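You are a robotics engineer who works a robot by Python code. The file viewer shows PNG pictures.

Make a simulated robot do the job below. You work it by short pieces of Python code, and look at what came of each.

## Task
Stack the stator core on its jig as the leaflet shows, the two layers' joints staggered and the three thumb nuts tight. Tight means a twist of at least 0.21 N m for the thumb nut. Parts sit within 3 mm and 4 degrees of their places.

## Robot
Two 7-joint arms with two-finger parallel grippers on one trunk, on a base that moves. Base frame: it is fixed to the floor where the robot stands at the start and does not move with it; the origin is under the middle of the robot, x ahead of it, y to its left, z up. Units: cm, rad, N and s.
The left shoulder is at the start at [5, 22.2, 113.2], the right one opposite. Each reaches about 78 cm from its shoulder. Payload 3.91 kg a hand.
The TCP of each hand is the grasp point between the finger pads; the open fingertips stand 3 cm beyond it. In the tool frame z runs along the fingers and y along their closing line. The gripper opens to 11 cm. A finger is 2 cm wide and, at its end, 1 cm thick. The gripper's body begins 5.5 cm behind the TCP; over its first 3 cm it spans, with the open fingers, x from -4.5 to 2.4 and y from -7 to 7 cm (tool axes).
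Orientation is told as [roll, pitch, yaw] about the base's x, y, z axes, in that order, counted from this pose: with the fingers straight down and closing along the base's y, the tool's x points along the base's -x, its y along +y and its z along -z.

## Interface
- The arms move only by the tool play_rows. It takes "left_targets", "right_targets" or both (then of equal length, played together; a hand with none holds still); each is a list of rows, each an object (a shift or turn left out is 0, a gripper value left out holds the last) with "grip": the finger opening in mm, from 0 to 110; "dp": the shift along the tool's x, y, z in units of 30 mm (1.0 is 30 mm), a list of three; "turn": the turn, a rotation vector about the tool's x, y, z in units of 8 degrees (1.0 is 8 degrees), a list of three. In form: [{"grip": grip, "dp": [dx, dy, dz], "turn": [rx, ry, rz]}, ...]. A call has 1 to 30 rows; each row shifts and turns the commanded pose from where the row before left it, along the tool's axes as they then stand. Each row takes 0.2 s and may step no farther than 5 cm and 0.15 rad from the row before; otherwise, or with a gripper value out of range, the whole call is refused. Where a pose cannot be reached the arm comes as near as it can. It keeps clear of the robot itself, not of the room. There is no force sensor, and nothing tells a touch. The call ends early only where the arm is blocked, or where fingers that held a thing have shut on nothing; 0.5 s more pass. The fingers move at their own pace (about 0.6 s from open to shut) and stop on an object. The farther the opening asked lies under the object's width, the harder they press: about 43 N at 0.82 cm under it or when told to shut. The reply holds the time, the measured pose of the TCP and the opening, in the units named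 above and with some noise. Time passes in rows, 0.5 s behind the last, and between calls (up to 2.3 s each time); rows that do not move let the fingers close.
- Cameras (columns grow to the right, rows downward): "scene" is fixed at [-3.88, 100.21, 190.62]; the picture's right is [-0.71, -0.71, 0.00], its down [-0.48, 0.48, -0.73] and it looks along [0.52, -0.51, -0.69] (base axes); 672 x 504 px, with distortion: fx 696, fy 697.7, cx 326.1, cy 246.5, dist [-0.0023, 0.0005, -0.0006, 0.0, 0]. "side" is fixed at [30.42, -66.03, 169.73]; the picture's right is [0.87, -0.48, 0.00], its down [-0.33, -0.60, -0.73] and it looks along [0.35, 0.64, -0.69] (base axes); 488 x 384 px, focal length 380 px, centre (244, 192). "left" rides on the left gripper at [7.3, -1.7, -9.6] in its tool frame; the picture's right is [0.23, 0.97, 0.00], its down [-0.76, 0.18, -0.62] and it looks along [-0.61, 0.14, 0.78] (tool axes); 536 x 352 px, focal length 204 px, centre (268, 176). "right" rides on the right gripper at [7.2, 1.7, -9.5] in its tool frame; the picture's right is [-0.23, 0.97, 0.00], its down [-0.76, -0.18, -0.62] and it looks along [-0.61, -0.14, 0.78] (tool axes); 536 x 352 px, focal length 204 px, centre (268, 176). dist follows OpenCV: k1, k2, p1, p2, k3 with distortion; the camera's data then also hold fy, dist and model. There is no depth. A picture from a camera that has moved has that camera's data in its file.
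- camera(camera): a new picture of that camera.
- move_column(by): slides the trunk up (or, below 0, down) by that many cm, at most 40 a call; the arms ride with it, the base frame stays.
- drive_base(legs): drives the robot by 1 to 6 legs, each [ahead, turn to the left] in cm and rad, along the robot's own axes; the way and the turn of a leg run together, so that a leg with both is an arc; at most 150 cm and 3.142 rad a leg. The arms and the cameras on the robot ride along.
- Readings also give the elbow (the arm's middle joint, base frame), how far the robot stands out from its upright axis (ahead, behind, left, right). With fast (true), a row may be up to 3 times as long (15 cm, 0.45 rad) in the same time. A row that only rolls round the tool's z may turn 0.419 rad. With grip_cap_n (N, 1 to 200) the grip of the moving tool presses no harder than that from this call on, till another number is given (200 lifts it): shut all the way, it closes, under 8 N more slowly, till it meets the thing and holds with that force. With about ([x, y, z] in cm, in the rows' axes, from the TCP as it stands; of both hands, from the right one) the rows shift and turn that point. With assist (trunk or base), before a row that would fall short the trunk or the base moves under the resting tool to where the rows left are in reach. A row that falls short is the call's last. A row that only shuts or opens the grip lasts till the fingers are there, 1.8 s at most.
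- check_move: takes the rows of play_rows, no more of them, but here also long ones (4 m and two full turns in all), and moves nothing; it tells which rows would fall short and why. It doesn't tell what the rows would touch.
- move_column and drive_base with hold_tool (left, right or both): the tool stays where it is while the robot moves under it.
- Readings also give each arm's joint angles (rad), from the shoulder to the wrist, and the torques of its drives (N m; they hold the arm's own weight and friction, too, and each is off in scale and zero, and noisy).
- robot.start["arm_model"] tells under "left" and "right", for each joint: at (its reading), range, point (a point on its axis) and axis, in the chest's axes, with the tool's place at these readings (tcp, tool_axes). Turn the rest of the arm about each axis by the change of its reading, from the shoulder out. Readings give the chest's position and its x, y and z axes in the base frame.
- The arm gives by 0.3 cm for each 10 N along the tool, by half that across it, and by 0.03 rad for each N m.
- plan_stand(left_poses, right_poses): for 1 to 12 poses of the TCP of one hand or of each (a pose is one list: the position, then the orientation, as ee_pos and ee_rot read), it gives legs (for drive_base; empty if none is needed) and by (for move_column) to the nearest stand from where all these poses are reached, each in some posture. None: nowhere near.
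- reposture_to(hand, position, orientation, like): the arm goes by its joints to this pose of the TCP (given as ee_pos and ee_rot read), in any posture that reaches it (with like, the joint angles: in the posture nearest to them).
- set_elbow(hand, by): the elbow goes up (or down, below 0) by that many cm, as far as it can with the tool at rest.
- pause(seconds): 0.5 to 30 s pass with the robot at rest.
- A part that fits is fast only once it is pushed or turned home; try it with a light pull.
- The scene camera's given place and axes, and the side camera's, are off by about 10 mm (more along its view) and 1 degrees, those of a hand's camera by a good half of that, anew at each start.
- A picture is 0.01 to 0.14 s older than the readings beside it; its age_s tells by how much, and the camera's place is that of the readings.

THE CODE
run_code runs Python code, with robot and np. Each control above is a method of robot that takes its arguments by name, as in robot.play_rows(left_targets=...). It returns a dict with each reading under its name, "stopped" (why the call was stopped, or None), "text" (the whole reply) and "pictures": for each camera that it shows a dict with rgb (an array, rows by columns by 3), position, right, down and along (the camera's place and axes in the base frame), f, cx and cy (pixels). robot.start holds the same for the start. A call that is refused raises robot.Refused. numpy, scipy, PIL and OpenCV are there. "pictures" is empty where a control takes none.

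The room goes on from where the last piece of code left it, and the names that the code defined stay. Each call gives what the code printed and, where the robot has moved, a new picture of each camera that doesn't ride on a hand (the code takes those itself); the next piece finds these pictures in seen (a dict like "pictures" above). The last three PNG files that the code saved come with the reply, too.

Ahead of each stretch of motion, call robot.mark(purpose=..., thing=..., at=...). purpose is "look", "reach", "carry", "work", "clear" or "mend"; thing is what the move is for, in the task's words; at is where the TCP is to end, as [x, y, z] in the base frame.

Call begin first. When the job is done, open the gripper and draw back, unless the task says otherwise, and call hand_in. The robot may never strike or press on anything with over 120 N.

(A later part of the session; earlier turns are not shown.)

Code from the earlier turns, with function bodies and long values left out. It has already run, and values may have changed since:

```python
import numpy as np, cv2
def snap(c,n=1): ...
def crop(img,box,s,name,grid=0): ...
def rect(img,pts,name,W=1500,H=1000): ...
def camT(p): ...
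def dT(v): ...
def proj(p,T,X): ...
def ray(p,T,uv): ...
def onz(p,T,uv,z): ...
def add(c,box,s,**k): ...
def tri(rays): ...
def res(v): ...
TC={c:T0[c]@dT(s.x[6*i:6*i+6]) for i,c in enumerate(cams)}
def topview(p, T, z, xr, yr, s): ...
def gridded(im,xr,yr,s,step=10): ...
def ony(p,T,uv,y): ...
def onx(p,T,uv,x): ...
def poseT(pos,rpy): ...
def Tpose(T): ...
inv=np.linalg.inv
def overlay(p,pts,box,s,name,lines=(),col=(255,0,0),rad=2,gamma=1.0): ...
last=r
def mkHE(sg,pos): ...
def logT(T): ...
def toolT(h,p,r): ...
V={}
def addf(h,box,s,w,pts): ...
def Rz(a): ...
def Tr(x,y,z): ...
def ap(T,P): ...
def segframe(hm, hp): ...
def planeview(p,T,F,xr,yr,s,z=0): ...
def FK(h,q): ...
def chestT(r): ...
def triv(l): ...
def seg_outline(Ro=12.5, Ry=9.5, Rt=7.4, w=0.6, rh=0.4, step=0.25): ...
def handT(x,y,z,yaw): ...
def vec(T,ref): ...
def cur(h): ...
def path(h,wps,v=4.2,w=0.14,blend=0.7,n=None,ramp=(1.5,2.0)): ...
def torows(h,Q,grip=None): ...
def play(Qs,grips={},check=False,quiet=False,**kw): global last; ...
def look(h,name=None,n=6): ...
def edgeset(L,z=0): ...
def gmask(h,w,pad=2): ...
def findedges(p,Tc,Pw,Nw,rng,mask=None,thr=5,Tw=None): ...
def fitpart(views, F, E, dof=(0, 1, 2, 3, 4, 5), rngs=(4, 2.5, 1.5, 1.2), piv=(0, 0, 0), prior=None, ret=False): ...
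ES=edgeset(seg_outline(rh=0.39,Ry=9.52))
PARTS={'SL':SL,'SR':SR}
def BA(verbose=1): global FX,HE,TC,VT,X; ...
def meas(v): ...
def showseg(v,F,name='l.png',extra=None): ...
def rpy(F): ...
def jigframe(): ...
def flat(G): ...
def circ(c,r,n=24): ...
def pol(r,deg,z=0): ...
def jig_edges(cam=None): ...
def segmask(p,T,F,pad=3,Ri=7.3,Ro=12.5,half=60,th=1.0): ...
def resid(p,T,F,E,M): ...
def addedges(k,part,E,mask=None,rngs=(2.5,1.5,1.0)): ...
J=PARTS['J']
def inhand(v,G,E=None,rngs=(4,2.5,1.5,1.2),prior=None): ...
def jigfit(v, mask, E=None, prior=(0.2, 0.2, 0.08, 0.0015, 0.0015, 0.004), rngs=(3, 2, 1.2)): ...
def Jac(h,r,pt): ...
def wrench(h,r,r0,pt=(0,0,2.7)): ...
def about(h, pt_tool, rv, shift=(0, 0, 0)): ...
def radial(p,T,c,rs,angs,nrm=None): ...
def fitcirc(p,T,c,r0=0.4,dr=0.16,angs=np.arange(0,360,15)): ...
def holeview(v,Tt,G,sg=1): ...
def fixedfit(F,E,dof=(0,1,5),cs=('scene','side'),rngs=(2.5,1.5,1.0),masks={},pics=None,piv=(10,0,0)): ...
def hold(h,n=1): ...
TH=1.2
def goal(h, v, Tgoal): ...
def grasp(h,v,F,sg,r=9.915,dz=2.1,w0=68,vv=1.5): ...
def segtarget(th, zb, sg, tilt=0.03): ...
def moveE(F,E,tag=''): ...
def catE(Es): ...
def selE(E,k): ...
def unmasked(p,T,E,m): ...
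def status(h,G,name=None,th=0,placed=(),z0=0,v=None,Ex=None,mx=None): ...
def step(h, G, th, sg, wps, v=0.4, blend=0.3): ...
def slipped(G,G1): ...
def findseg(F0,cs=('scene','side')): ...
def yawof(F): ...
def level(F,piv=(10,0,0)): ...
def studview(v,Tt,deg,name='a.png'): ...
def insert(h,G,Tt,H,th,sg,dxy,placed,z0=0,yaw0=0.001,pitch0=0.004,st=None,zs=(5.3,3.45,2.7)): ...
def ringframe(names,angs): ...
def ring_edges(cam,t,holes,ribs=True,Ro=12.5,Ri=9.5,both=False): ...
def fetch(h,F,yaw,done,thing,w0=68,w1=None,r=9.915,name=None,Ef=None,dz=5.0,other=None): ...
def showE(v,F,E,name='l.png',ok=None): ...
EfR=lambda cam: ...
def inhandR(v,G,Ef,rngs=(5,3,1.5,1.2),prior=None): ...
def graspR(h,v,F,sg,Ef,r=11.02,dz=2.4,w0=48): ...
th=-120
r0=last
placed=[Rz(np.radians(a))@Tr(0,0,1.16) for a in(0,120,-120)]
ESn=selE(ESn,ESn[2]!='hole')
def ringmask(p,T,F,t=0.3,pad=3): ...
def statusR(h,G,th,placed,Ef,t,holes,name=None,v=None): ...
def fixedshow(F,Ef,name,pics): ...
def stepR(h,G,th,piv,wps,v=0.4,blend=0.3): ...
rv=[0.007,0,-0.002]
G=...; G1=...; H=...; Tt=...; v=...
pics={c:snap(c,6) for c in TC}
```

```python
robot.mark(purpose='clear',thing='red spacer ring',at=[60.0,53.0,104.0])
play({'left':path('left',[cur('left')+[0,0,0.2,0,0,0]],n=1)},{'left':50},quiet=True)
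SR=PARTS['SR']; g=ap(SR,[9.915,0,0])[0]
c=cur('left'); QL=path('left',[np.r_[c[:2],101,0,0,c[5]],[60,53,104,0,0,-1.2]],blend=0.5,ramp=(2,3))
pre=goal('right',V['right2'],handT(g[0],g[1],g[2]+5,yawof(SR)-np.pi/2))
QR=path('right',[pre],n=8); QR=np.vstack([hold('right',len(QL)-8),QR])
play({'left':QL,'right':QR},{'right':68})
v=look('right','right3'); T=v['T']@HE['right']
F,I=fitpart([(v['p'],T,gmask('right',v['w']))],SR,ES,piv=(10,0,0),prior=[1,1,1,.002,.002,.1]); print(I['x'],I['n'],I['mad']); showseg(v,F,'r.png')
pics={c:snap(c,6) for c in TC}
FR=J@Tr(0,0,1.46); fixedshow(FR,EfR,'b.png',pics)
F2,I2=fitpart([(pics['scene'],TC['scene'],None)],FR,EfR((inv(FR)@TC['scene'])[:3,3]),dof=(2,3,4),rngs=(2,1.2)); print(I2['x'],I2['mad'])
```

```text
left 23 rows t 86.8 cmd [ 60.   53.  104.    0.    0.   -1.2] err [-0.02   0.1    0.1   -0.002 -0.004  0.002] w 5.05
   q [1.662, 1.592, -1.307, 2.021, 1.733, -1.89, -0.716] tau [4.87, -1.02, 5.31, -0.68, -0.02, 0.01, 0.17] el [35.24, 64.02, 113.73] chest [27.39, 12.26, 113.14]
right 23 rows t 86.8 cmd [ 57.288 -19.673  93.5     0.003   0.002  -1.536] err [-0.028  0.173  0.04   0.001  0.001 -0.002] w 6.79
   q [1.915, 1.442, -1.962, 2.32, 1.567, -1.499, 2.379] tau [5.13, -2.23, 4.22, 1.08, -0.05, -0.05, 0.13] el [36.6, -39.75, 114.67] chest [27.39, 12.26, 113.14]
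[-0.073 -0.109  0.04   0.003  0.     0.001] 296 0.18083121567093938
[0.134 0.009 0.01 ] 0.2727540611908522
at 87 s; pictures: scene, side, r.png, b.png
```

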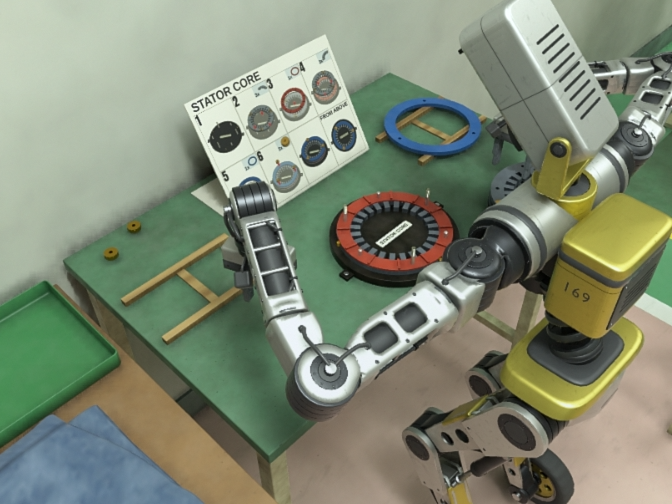

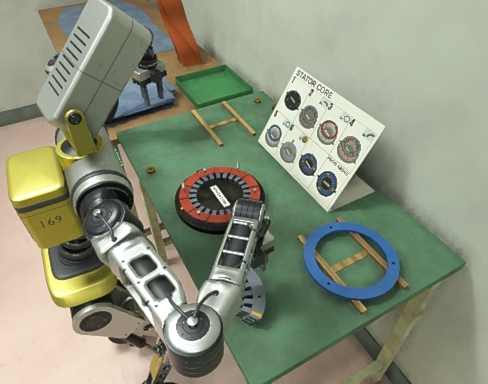

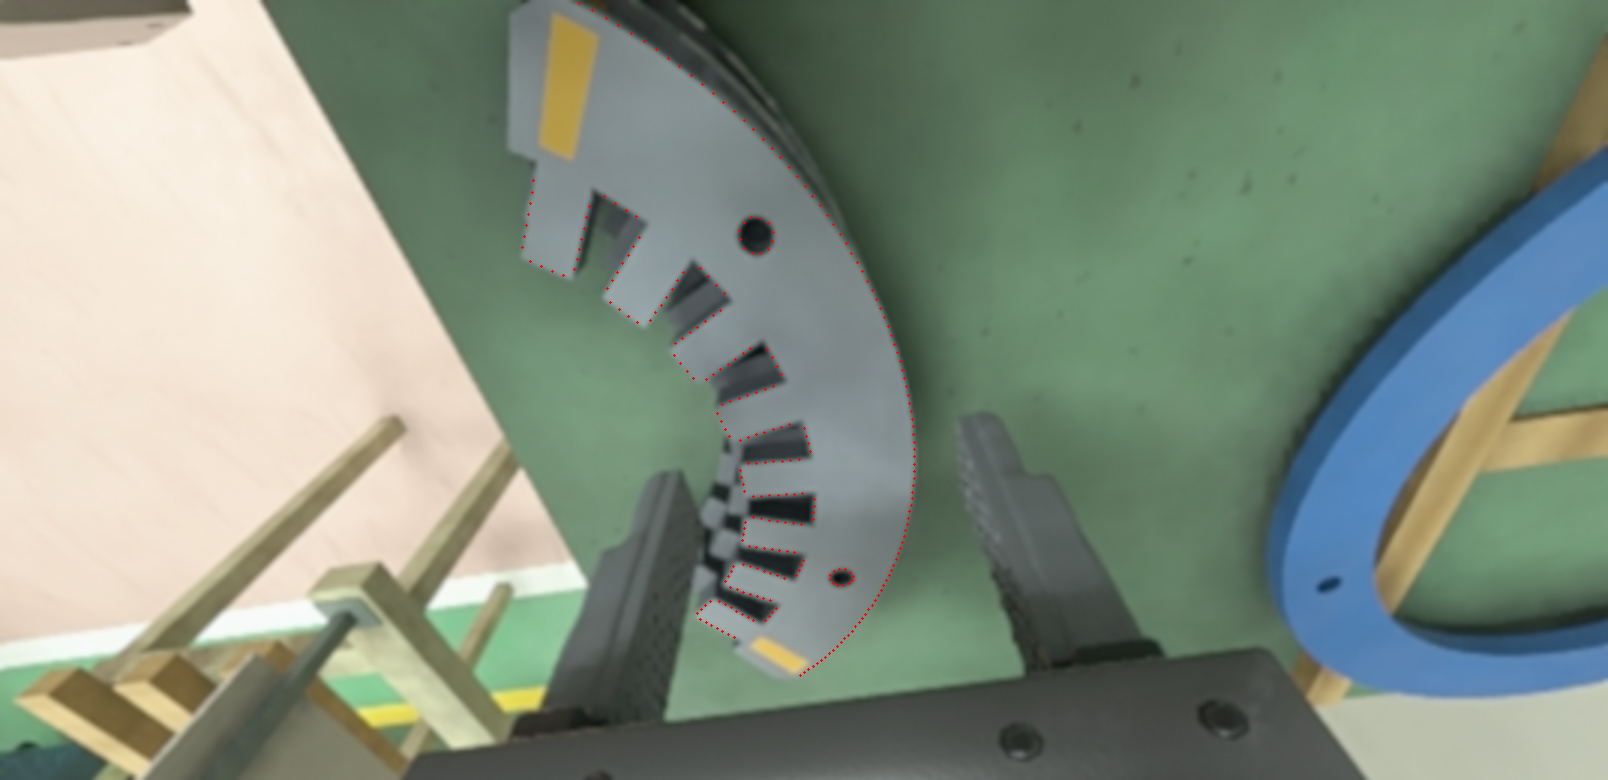

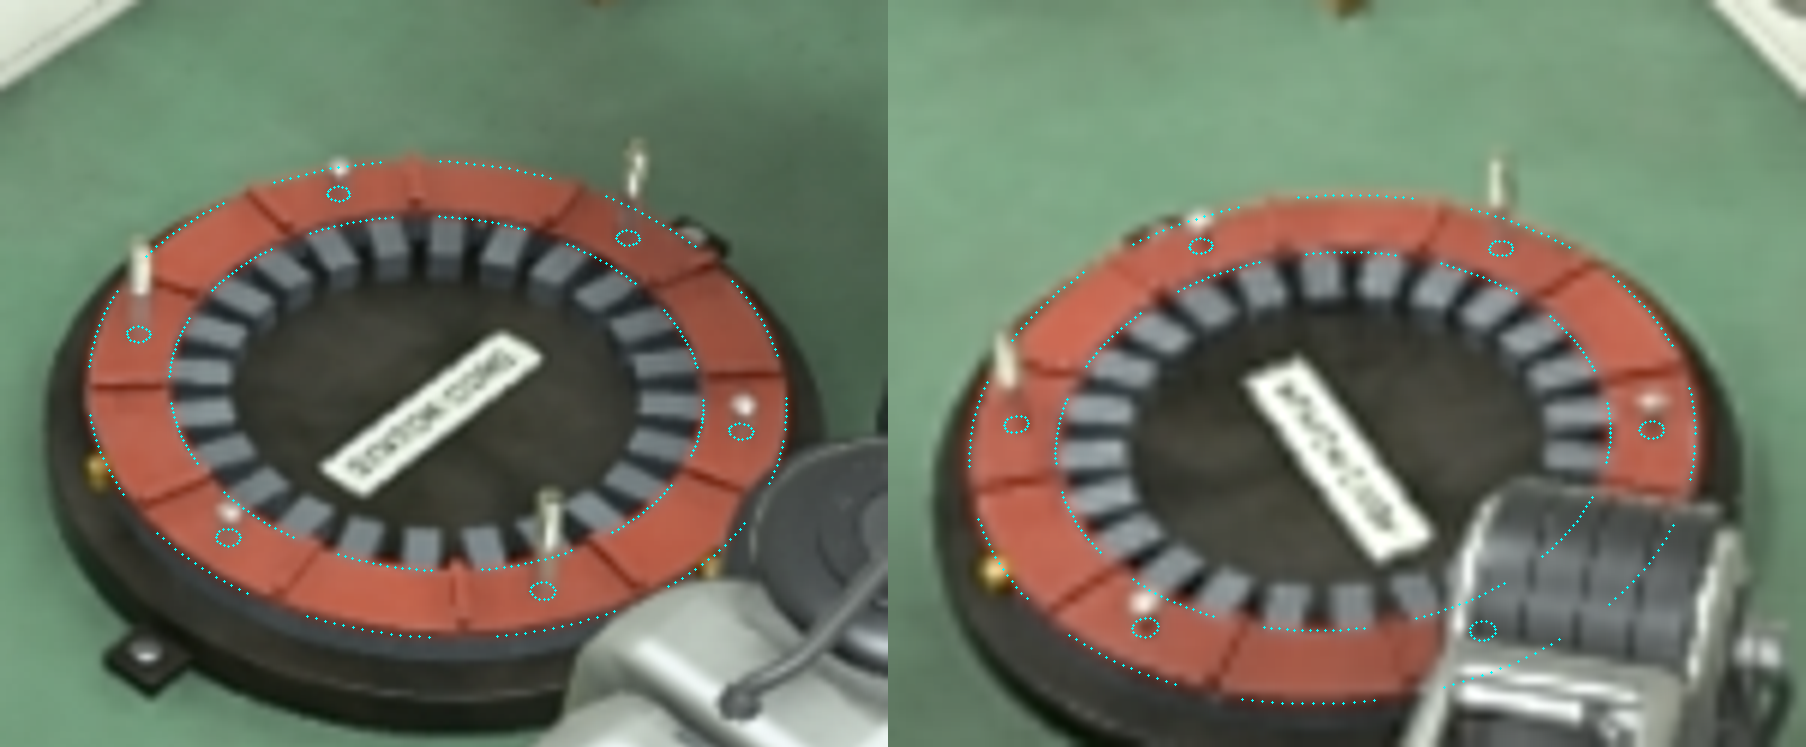

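```python
L1=[Rz(np.radians(a))@Tr(0,0,1.16) for a in(0,120,-120)]; Z2=1.76
def stackedges(p,T,placed,blue=False):
    E=jig_edges(T[:3,3]); E=selE(E,E[2]!='pin')
    for F in L1: E=unmasked(p,T,E,segmask(p,T,F,th=1.16))
    Et=selE(ESn,(ESn[2]=='side')|(ESn[2]=='tip'))
    E=catE([E]+[moveE(F,Et,'a') for F in L1])
    E=unmasked(p,T,E,segmask(p,T,Tr(0,0,1.5),Ri=9.55,half=180,th=0.35,pad=2))
    Er=ring_edges(T[:3,3]-[0,0,1.46],0.3,[],Ri=9.59); Er=selE(Er,(Er[2]=='outtop')|(Er[2]=='intop'))
    E=catE([E,moveE(Tr(0,0,1.46),Er,'r')])
    for F in placed: E=unmasked(p,T,E,segmask(p,T,F,th=TH))
    return catE([E]+[moveE(F,ESn,'b') for F in placed])
def status2(h,G,name=None,th=0,placed=(),v=None):
    v=v or look(h,name); G1=inhand(v,G); m=segmask(v['p'],HE[h],G1,th=TH); T=inv(J)@v['T']@HE[h]
    Tt=jigfit(v,m,stackedges(v['p'],T,placed)); S=Rz(-np.radians(th))@Tt@G1; v['G']=G1; v['Tt']=Tt
    H=ap(S,[pol(11,30,-TH/2),pol(11,-30,-TH/2)])-[pol(11,30,TH/2),pol(11,-30,TH/2)]; print('part',rpy(S),'\nholes(+30,-30) err',H.ravel())
    return v,G1,Tt,H
def showall(v,G,Tt,name='r.png',E=None):
    h=v['c']; E=ES[0] if E is None else E
    overlay(v['p'],np.vstack([proj(v['p'],Tt@HE[h],v['E'][0][v['I']['M'][0][0]]),proj(v['p'],HE[h],ap(G,E))]),(0,0,536,260),3,name,rad=1,gamma=0.8,col=(0,255,255))
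h,th,sg='right',180,-1; placed2=[]
robot.mark(purpose='reach',thing='first segment of the upper layer',at=[float(g[0]),float(g[1]),float(g[2]+2.15)])
SR=F; v,G=grasp(h,v,F,-1,dz=2.15)
if abs(v['w']-5.16)<0.1:
    G=flat(G); c=cur(h)
    hov=vec(J@segtarget(th,6.4,sg)@dT(np.array([0,0,-0.1,0,-0.01,0]))@inv(G),1.5)+[0.05,-0.1,0.05,0,0,0]
    Q=path(h,[np.r_[c[:2],98.5,c[3:]],hov+[0,0,2,0,0,0],hov],v=3.8,w=0.148,ramp=(3,3),blend=0.5); chk=play({h:Q},check=True); print(len(Q),chk)
    if 'every row' in chk:
        robot.mark(purpose='carry',thing='first segment of the upper layer',at=[float(hov[0]),float(hov[1]),92.1])
        play({h:Q}); r0=last
        v,G,Tt,H=status2(h,G,'right4',th,placed2); showall(v,G,Tt)
        pics={c:snap(c,6) for c in TC}; fixedshow(J@Tt@G,lambda c:ES,'b.png',pics)
```

```text
right 5 rows t 88.8 cmd [ 57.299 -19.716  90.608  -0.001  -0.001  -1.534] err [ 0.031  0.066 -0.018  0.003  0.003  0.005] w 5.16
   q [1.838, 1.431, -2.0, 2.307, 1.487, -1.421, 2.377] tau [5.23, -1.73, 4.25, 1.05, -0.07, -0.04, 0.1] el [36.81, -39.55, 113.97] chest [27.38, 12.26, 113.14]
inhand d [ 0.078 -0.005 -0.137  0.     0.002  0.008] 224 0.161
grip point in tool [0.001 0.01  2.186]
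27 every row is in reach
right 27 rows t 94.6 cmd [55.105 12.311 96.627  0.01  -0.03   1.57 ] err [ 0.145  0.049 -0.097  0.004 -0.    -0.001] w 5.16
   q [1.778, 0.248, -1.663, 2.108, 1.731, -1.401, 0.243] tau [9.99, 1.64, 6.24, -0.12, -0.09, 0.01, 0.1] el [60.35, -16.3, 119.04] chest [27.41, 12.26, 113.19]
inhand d [-0.008  0.003  0.026  0.001 -0.003  0.   ] 207 0.195
jig d [ 0.005  0.051  0.054 -0.002  0.003 -0.001] sd [0.012 0.021 0.026 0.001 0.001 0.001] 343 0.215 {'rim': (-0.002, 23), 'routtop': (-0.015, 63), 'labe': (0.042, 7), 'aside': (0.03, 150), 'rintop': (-0.004, 6), 'lab': (0.027, 42), 'atip': (-0.005, 46)}
part [-0.14   0.19   7.263 -0.031 -0.013  0.001] 
holes(+30,-30) err [-0.136  0.178  6.019 -0.129  0.183  6.356]
at 95 s; pictures: scene, side, r.png, b.png
```

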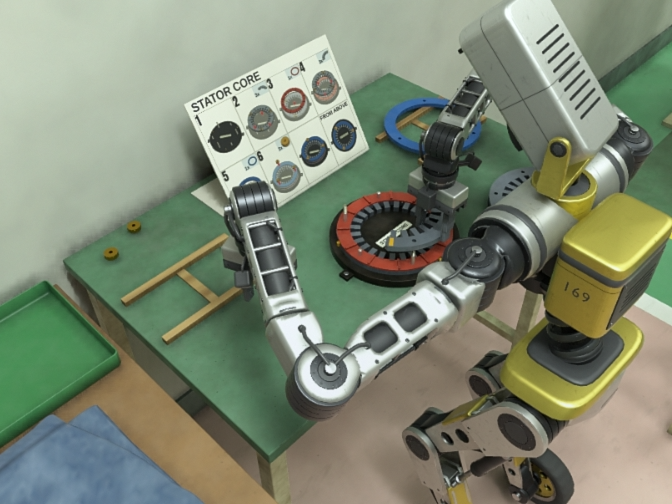

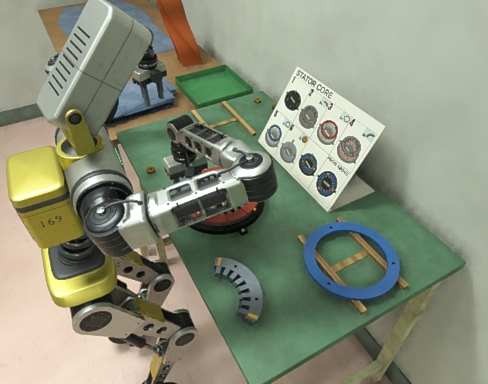

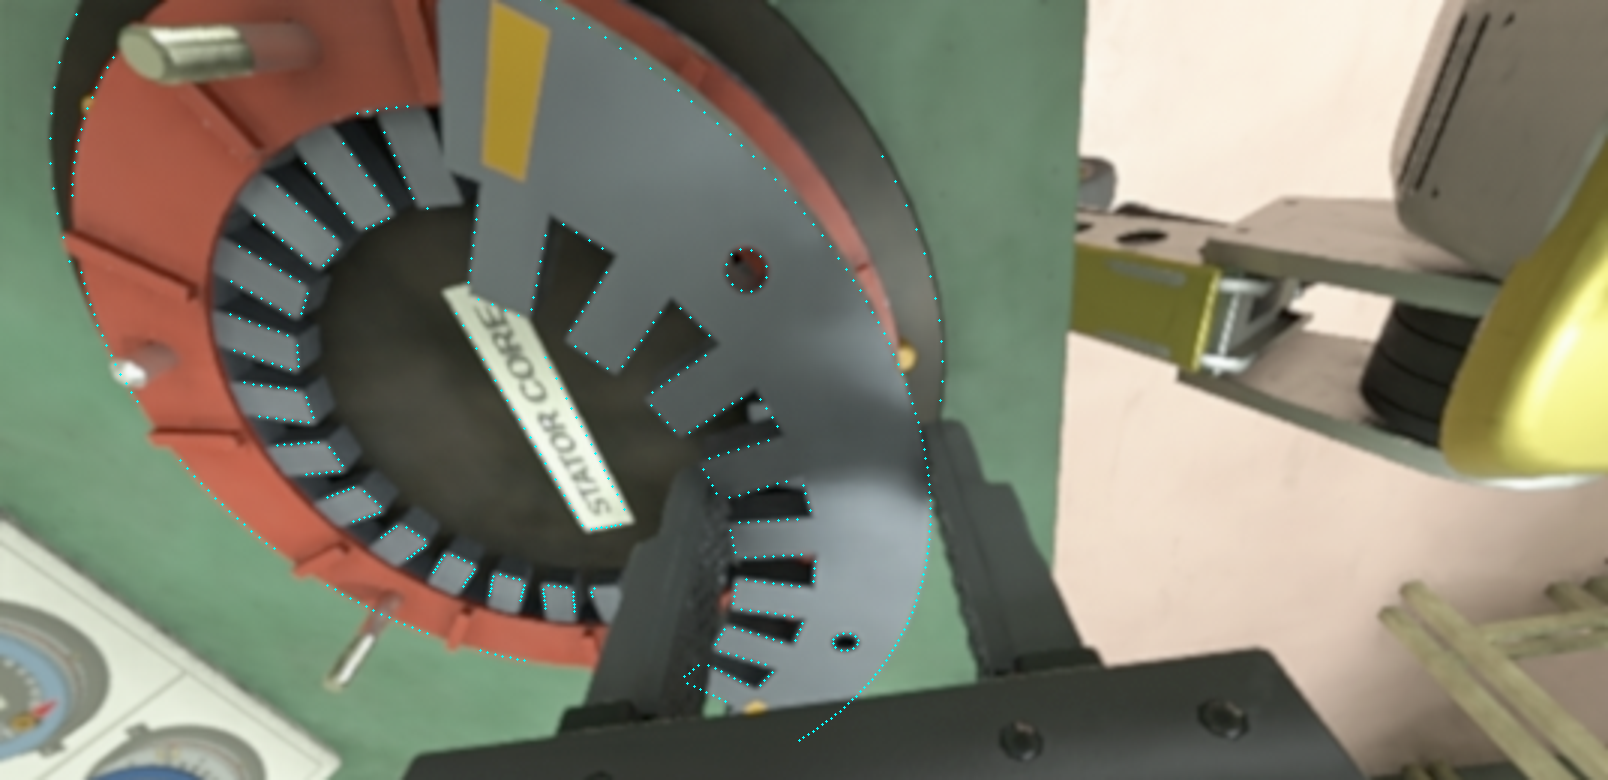

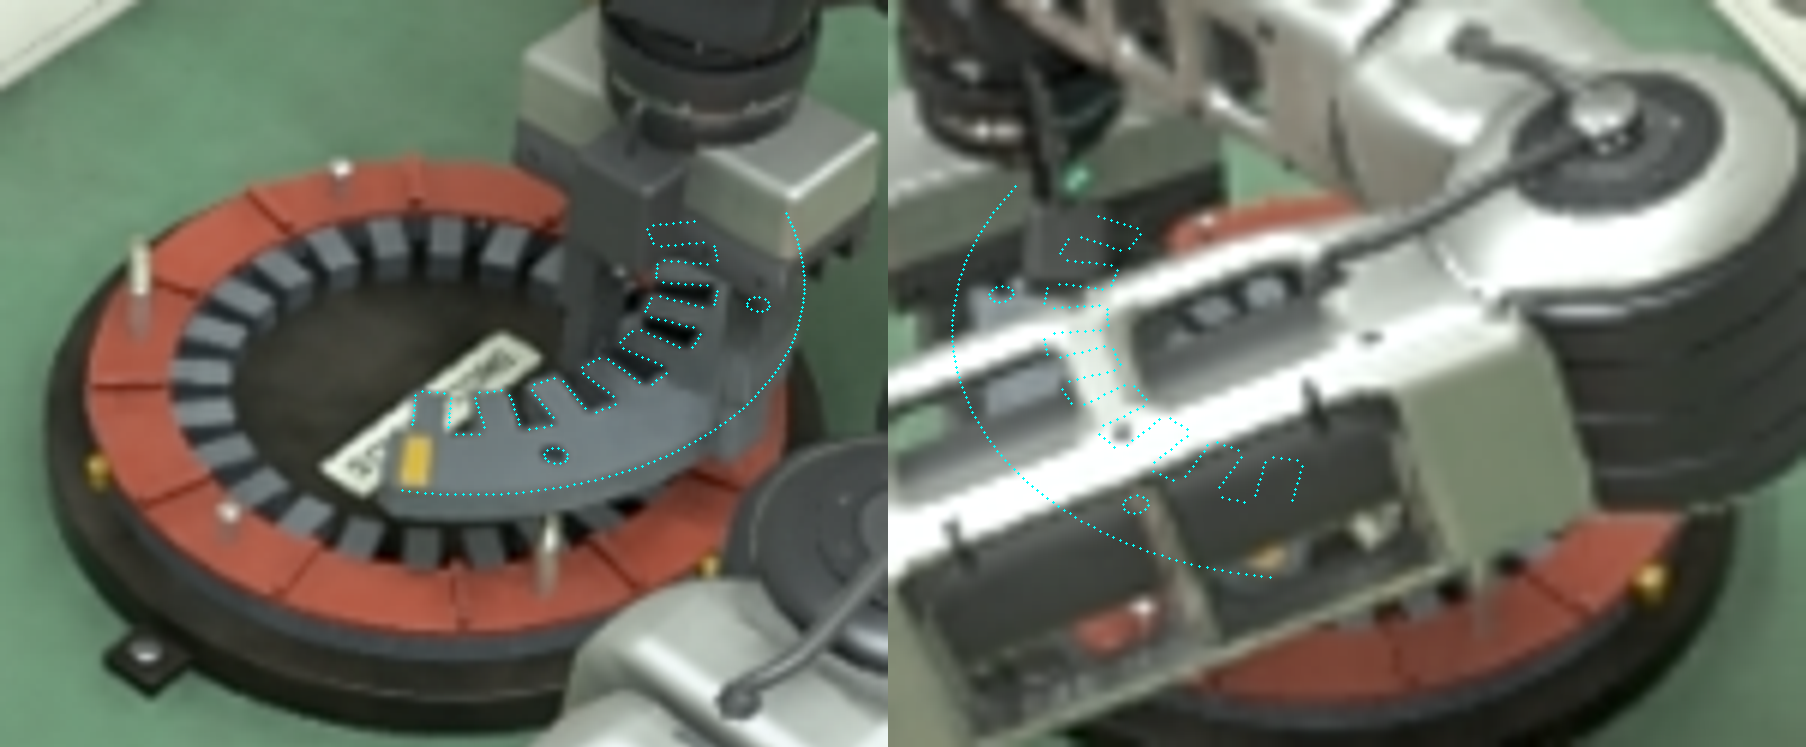

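```python
ok,v,G,Tt,H=insert(h,G,Tt,H,th,sg,(0.125,-0.165),placed2,z0=Z2,yaw0=0.0,pitch0=0.0,st=status2); print(ok)
showall(v,G,Tt); pics={c:snap(c,6) for c in TC}; fixedshow(J@Tt@G,lambda c:ES,'b.png',pics)
```

```text
right 5 rows t 95.9 cmd [54.941 12.478 95.569 -0.003 -0.029  1.569] err [ 0.169  0.052 -0.029 -0.003  0.    -0.   ] w 5.16
   q [1.768, 0.234, -1.686, 2.122, 1.686, -1.386, 0.274] tau [9.61, 1.62, 6.07, -0.03, -0.18, 0.02, 0.06] el [60.31, -15.83, 118.72] chest [27.41, 12.26, 113.19]
exerted [-0.028  0.061 -1.081]
inhand d [ 0.003 -0.001 -0.014 -0.     0.004  0.001] 212 0.166
jig d [ 0.089  0.062  0.017 -0.001  0.002 -0.002] sd [0.01  0.017 0.024 0.001 0.001 0.001] 348 0.224 {'rim': (-0.008, 18), 'routtop': (-0.025, 59), 'labe': (0.044, 9), 'aside': (0.023, 157), 'rintop': (-0.005, 5), 'lab': (0.035, 45), 'atip': (-0.002, 49)}
part [ 0.054 -0.012  6.477 -0.03   0.009  0.001] 
holes(+30,-30) err [ 0.042 -0.023  5.031  0.055 -0.018  5.359]
right 7 rows t 97.5 cmd [54.938 12.198 93.66  -0.003 -0.029  1.569] err [ 0.012  0.262 -0.02  -0.001 -0.009  0.001] w 5.16
   q [1.745, 0.239, -1.735, 2.131, 1.635, -1.342, 0.276] tau [9.68, 2.62, 5.15, 0.06, -0.08, -0.7, 0.12] el [60.61, -16.33, 117.98] chest [27.39, 12.29, 113.16]
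exerted [-0.6    3.738 -1.298]
inhand d [-0.003 -0.003  0.007 -0.003 -0.002 -0.001] 216 0.219
jig d [-0.034  0.039 -0.071 -0.002  0.    -0.002] sd [0.01  0.016 0.018 0.001 0.001 0.001] 329 0.219 {'rim': (-0.003, 8), 'routtop': (-0.05, 42), 'labe': (0.04, 14), 'aside': (0.015, 153), 'rintop': (0.013, 7), 'lab': (0.033, 49), 'atip': (-0.011, 50)}
part [-0.004  0.095  4.66  -0.043  0.004  0.002] 
holes(+30,-30) err [-0.02   0.085  3.181  0.006  0.095  3.658]
right 5 rows t 98.7 cmd [54.928 12.199 92.702 -0.003 -0.029  1.567] err [ 0.112  0.191  0.138 -0.004 -0.011 -0.001] w 5.16
   q [1.728, 0.234, -1.754, 2.133, 1.606, -1.328, 0.29] tau [9.54, 1.29, 4.77, 0.92, 0.11, -0.77, 0.12] el [60.74, -15.88, 117.67] chest [27.41, 12.29, 113.16]
exerted [ 2.374  2.643 -2.441]
inhand d [ 0.001  0.003 -0.008 -0.     0.003  0.   ] 221 0.221
jig d [-0.013  0.058  0.006 -0.004 -0.001 -0.002] sd [0.009 0.013 0.021 0.001 0.001 0.001] 324 0.202 {'rim': (-0.006, 7), 'routtop': (-0.049, 36), 'labe': (0.037, 14), 'aside': (0.014, 156), 'rintop': (0.002, 9), 'lab': (0.043, 49), 'atip': (-0.007, 47)}
part [ 0.015  0.116  3.753 -0.046  0.009 -0.001] 
holes(+30,-30) err [0.015 0.07  2.217 0.004 0.082 2.718]
right 4 rows t 99.8 cmd [54.928 12.479 91.94  -0.003  0.001  1.567] err [-0.008  0.051  0.22   0.002  0.     0.   ] w 5.16
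   q [1.723, 0.199, -1.768, 2.1, 1.618, -1.354, 0.286] tau [7.98, 0.14, 4.49, 1.12, -0.03, 0.26, 0.17] el [61.02, -15.06, 117.16] chest [27.39, 12.22, 113.18]
exerted [ 3.85  -1.221 -7.859]
inhand d [ 0.003 -0.002  0.016  0.007 -0.003  0.001] 224 0.219
jig d [-0.087  0.103 -0.056 -0.001  0.    -0.002] sd [0.008 0.014 0.016 0.001 0.001 0.001] 318 0.189 {'rim': (-0.001, 7), 'routtop': (-0.051, 30), 'labe': (0.034, 14), 'aside': (0.014, 158), 'rintop': (0.007, 7), 'lab': (0.035, 49), 'atip': (-0.006, 47)}
part [ 0.014  0.091  3.137  0.003  0.    -0.   ] 
holes(+30,-30) err [0.017 0.088 1.952 0.011 0.088 1.915]
True
at 100 s; pictures: scene, side, r.png, b.png
```

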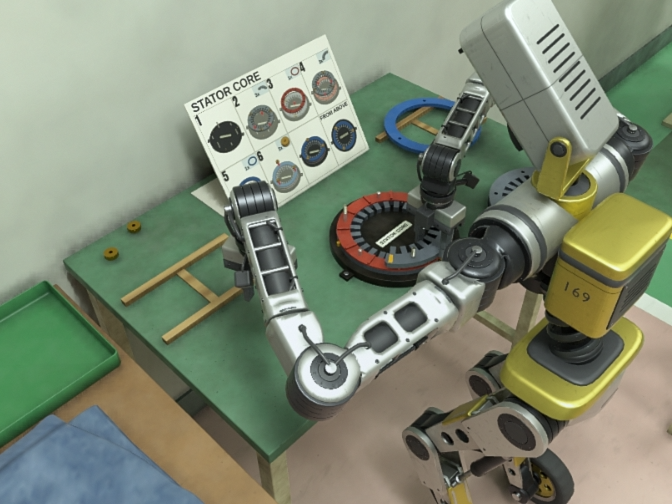

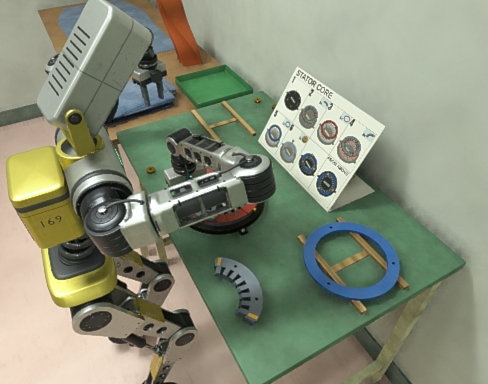

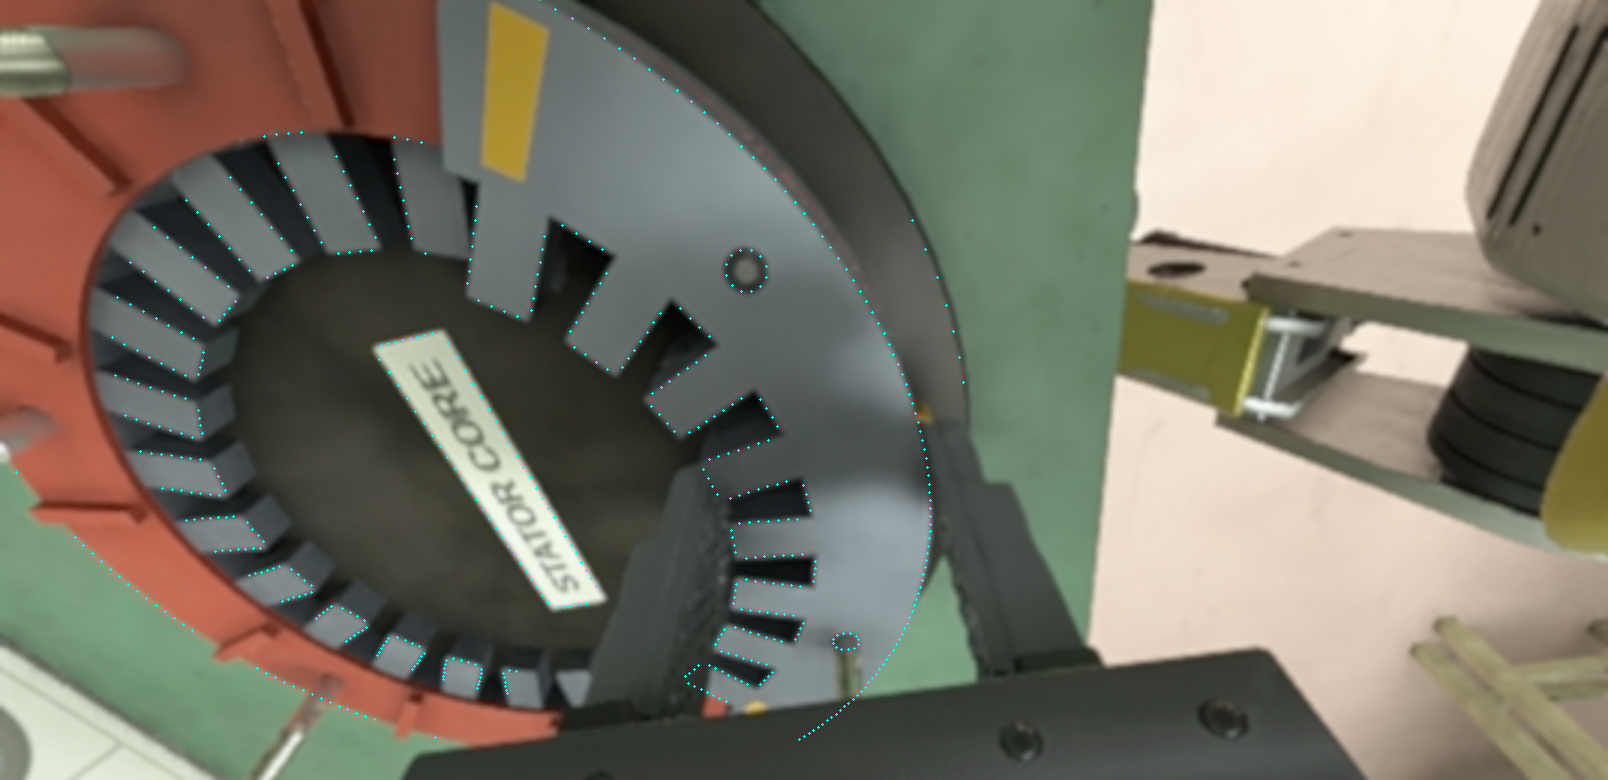

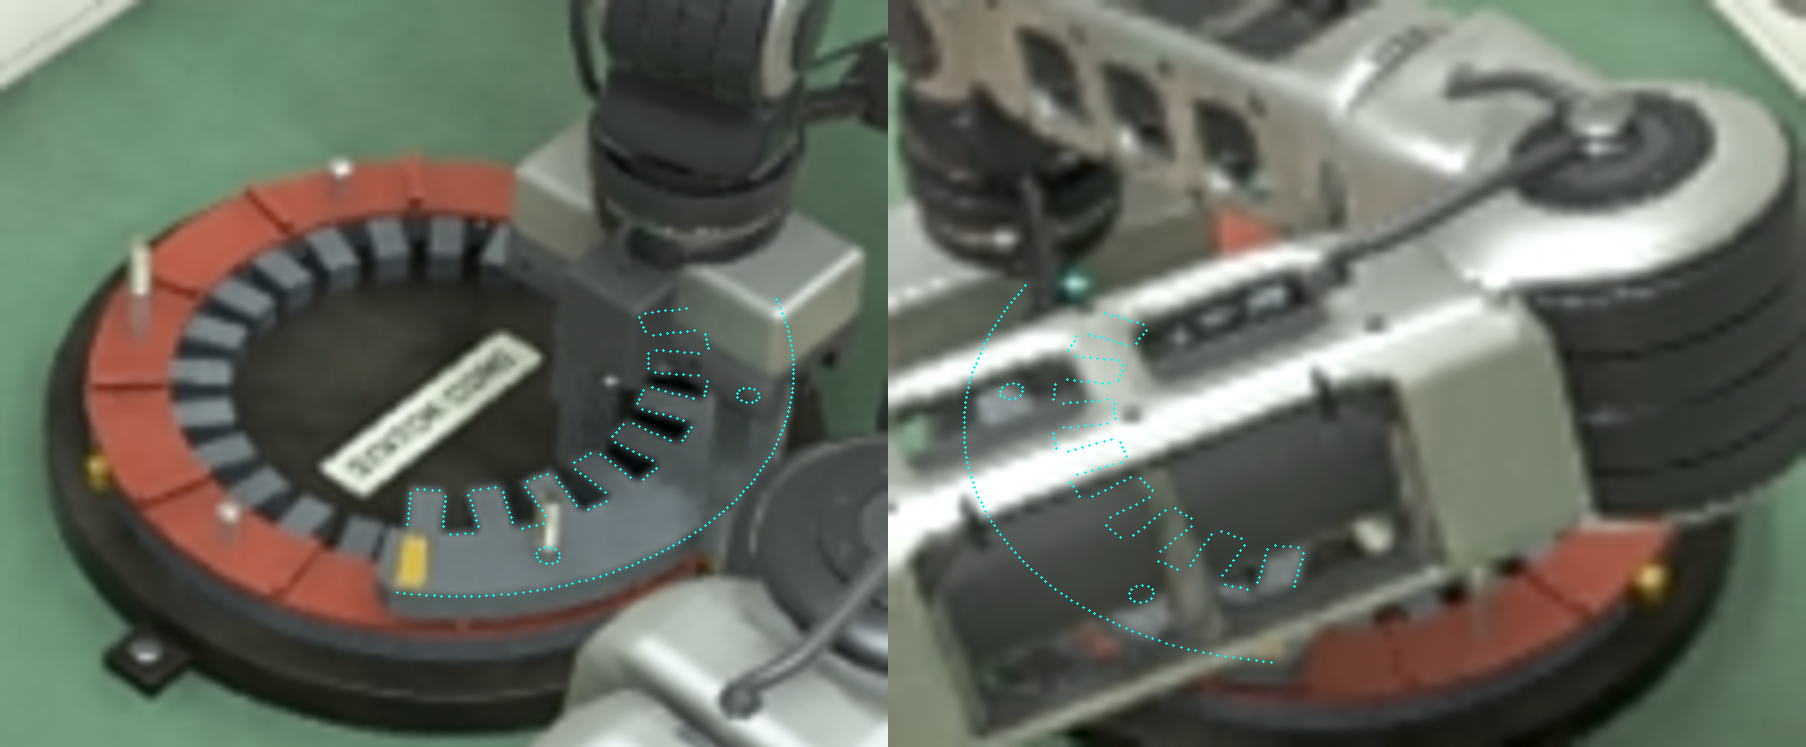

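```python
Z2=1.85
placed2=[Rz(np.pi)@Tr(0,0,3.0)]
SR2,pics=findseg(level(PARTS['SR'])@Tr(0,0,-TH),cs=('side',))
overlay(pics['side'],proj(pics['side'],TC['side'],ap(SR2,ES[0])),(205,248,275,332),8,'a.png',gamma=0.7,rad=1)
v,F,I=fetch('right',SR2,yawof(SR2)+np.pi/2,'first segment of the upper layer','second segment of the upper layer',name='right5')
showseg(v,F,'r.png')
```

```text
[ 47.153 -19.105  87.291   0.      0.      0.001] 294 0.1366810167839025
right 14 rows t 103.6 cmd [ 57.168 -19.093  92.291   0.002   0.      1.572] err [ 0.132  0.043 -0.161 -0.001 -0.005  0.005] w 6.83
   q [1.663, 1.433, -1.752, 2.32, 1.524, -1.494, -0.717] tau [5.2, -0.86, 4.26, 1.26, -0.1, -0.07, 0.15] el [36.99, -39.52, 113.25] chest [27.38, 12.26, 113.13]
[-0.082  0.008 -0.017  0.002 -0.008  0.001] 262 0.12927155518592273 {'tip': (0.021, 20), 'outer': (0.002, 89), 'side': (0.025, 95), 'hole': (0.008, 24), 'root': (-0.007, 28)}
at 104 s; pictures: scene, side, a.png, r.png
```

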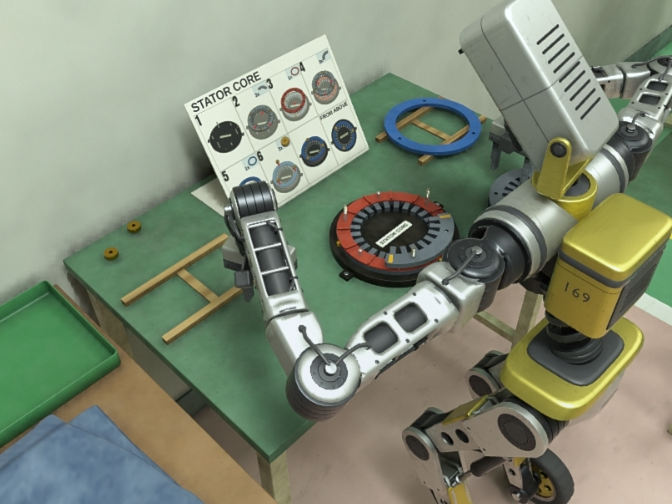

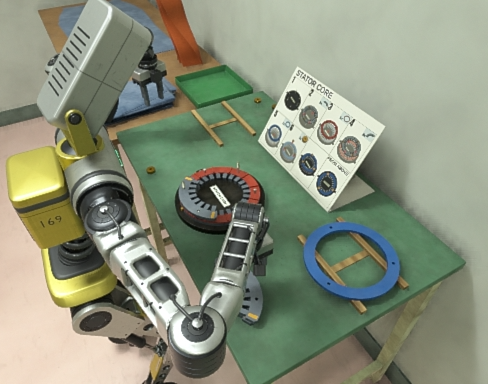

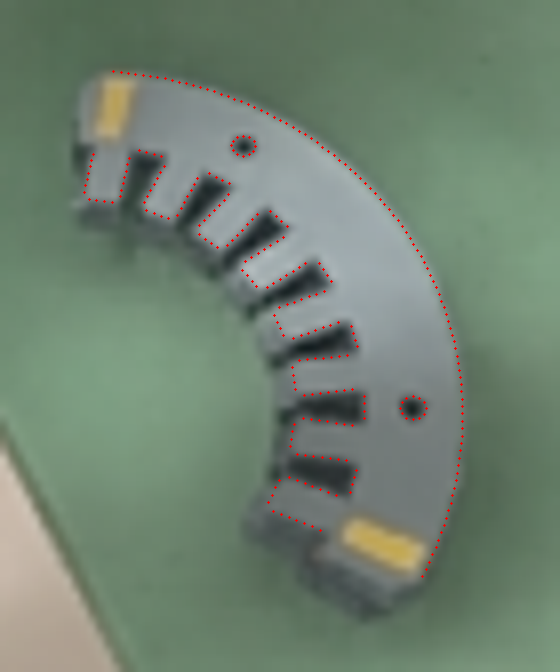

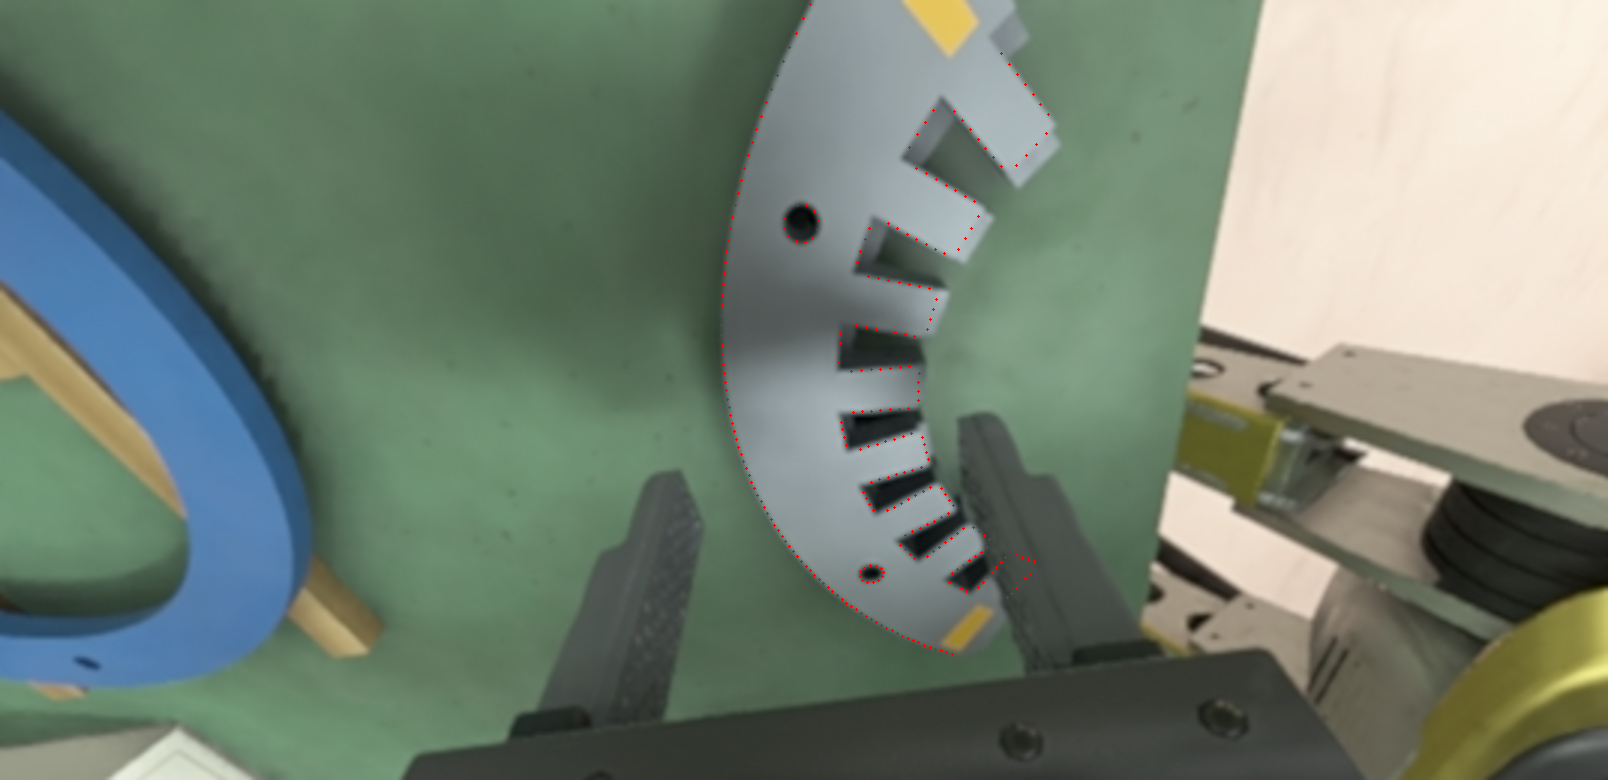

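```python
def carryseg(h,v,F,gs,th,sg,yaw,thing,name,dz=2.15):
    global r0
    v,G=grasp(h,v,F,gs,dz=dz)
    assert abs(v['w']-5.16)<0.1
    G=flat(G); c=cur(h)
    hov=vec(J@segtarget(th,6.45,sg)@inv(G),yaw)+[-0.05,0.05,0.05,0,0,0]
    Q=path(h,[np.r_[c[:2],98.5,c[3:]],hov+[0,0,2,0,0,0],hov],v=3.8,w=0.148,ramp=(3,3),blend=0.5); chk=play({h:Q},check=True)
    assert 'every row' in chk,chk
    robot.mark(purpose='carry',thing=thing,at=[float(hov[0]),float(hov[1]),92.1])
    play({h:Q}); r0=last
    v,G,Tt,H=status2(h,G,name,th,placed2); showall(v,G,Tt); studview(v,Tt,th+30*sg)
    return v,G,Tt,H
th=-60
v,G,Tt,H=carryseg(h,v,F,1,th,sg,0.5,'second segment of the upper layer','right6')
```

```text
right 5 rows t 105.7 cmd [ 56.902 -19.067  89.536   0.      0.005   1.57 ] err [ 0.188  0.017 -0.096  0.003 -0.002  0.003] w 5.15
   q [1.593, 1.421, -1.792, 2.314, 1.438, -1.428, -0.696] tau [5.28, 0.17, 4.18, 1.54, -0.16, -0.06, 0.2] el [37.4, -39.64, 112.94] chest [27.38, 12.26, 113.13]
inhand d [ 0.121 -0.042  0.026  0.001  0.008 -0.001] 196 0.152
grip point in tool [ 0.049 -0.007  2.15 ]
right 13 rows t 108.9 cmd [69.965  4.044 96.64   0.     0.03   0.524] err [ 0.025  0.266 -0.07  -0.002 -0.003  0.003] w 5.15
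   q [1.766, 0.435, -1.735, 1.709, 1.751, -1.491, 0.696] tau [12.43, 0.39, 7.09, -0.63, 0.15, -0.1, 0.02] el [59.0, -21.67, 118.32] chest [27.43, 12.24, 113.13]
inhand d [ 0.017 -0.011 -0.042  0.006  0.013 -0.002] 200 0.153
jig d [-0.026  0.006  0.121 -0.009  0.005 -0.002] sd [0.028 0.019 0.026 0.001 0.002 0.001] 281 0.262 {'btip': (-0.009, 19), 'rim': (-0.041, 5), 'routtop': (-0.018, 33), 'labe': (0.043, 8), 'aside': (0.024, 79), 'broot': (-0.048, 6), 'lab': (0.026, 45), 'bside': (0.014, 45), 'atip': (0.056, 35)}
part [-0.167  0.164  7.473 -0.013  0.015  0.002] 
holes(+30,-30) err [-0.192  0.179  6.056 -0.163  0.18   6.2  ]
at 109 s; pictures: scene, side, r.png, a.png
```

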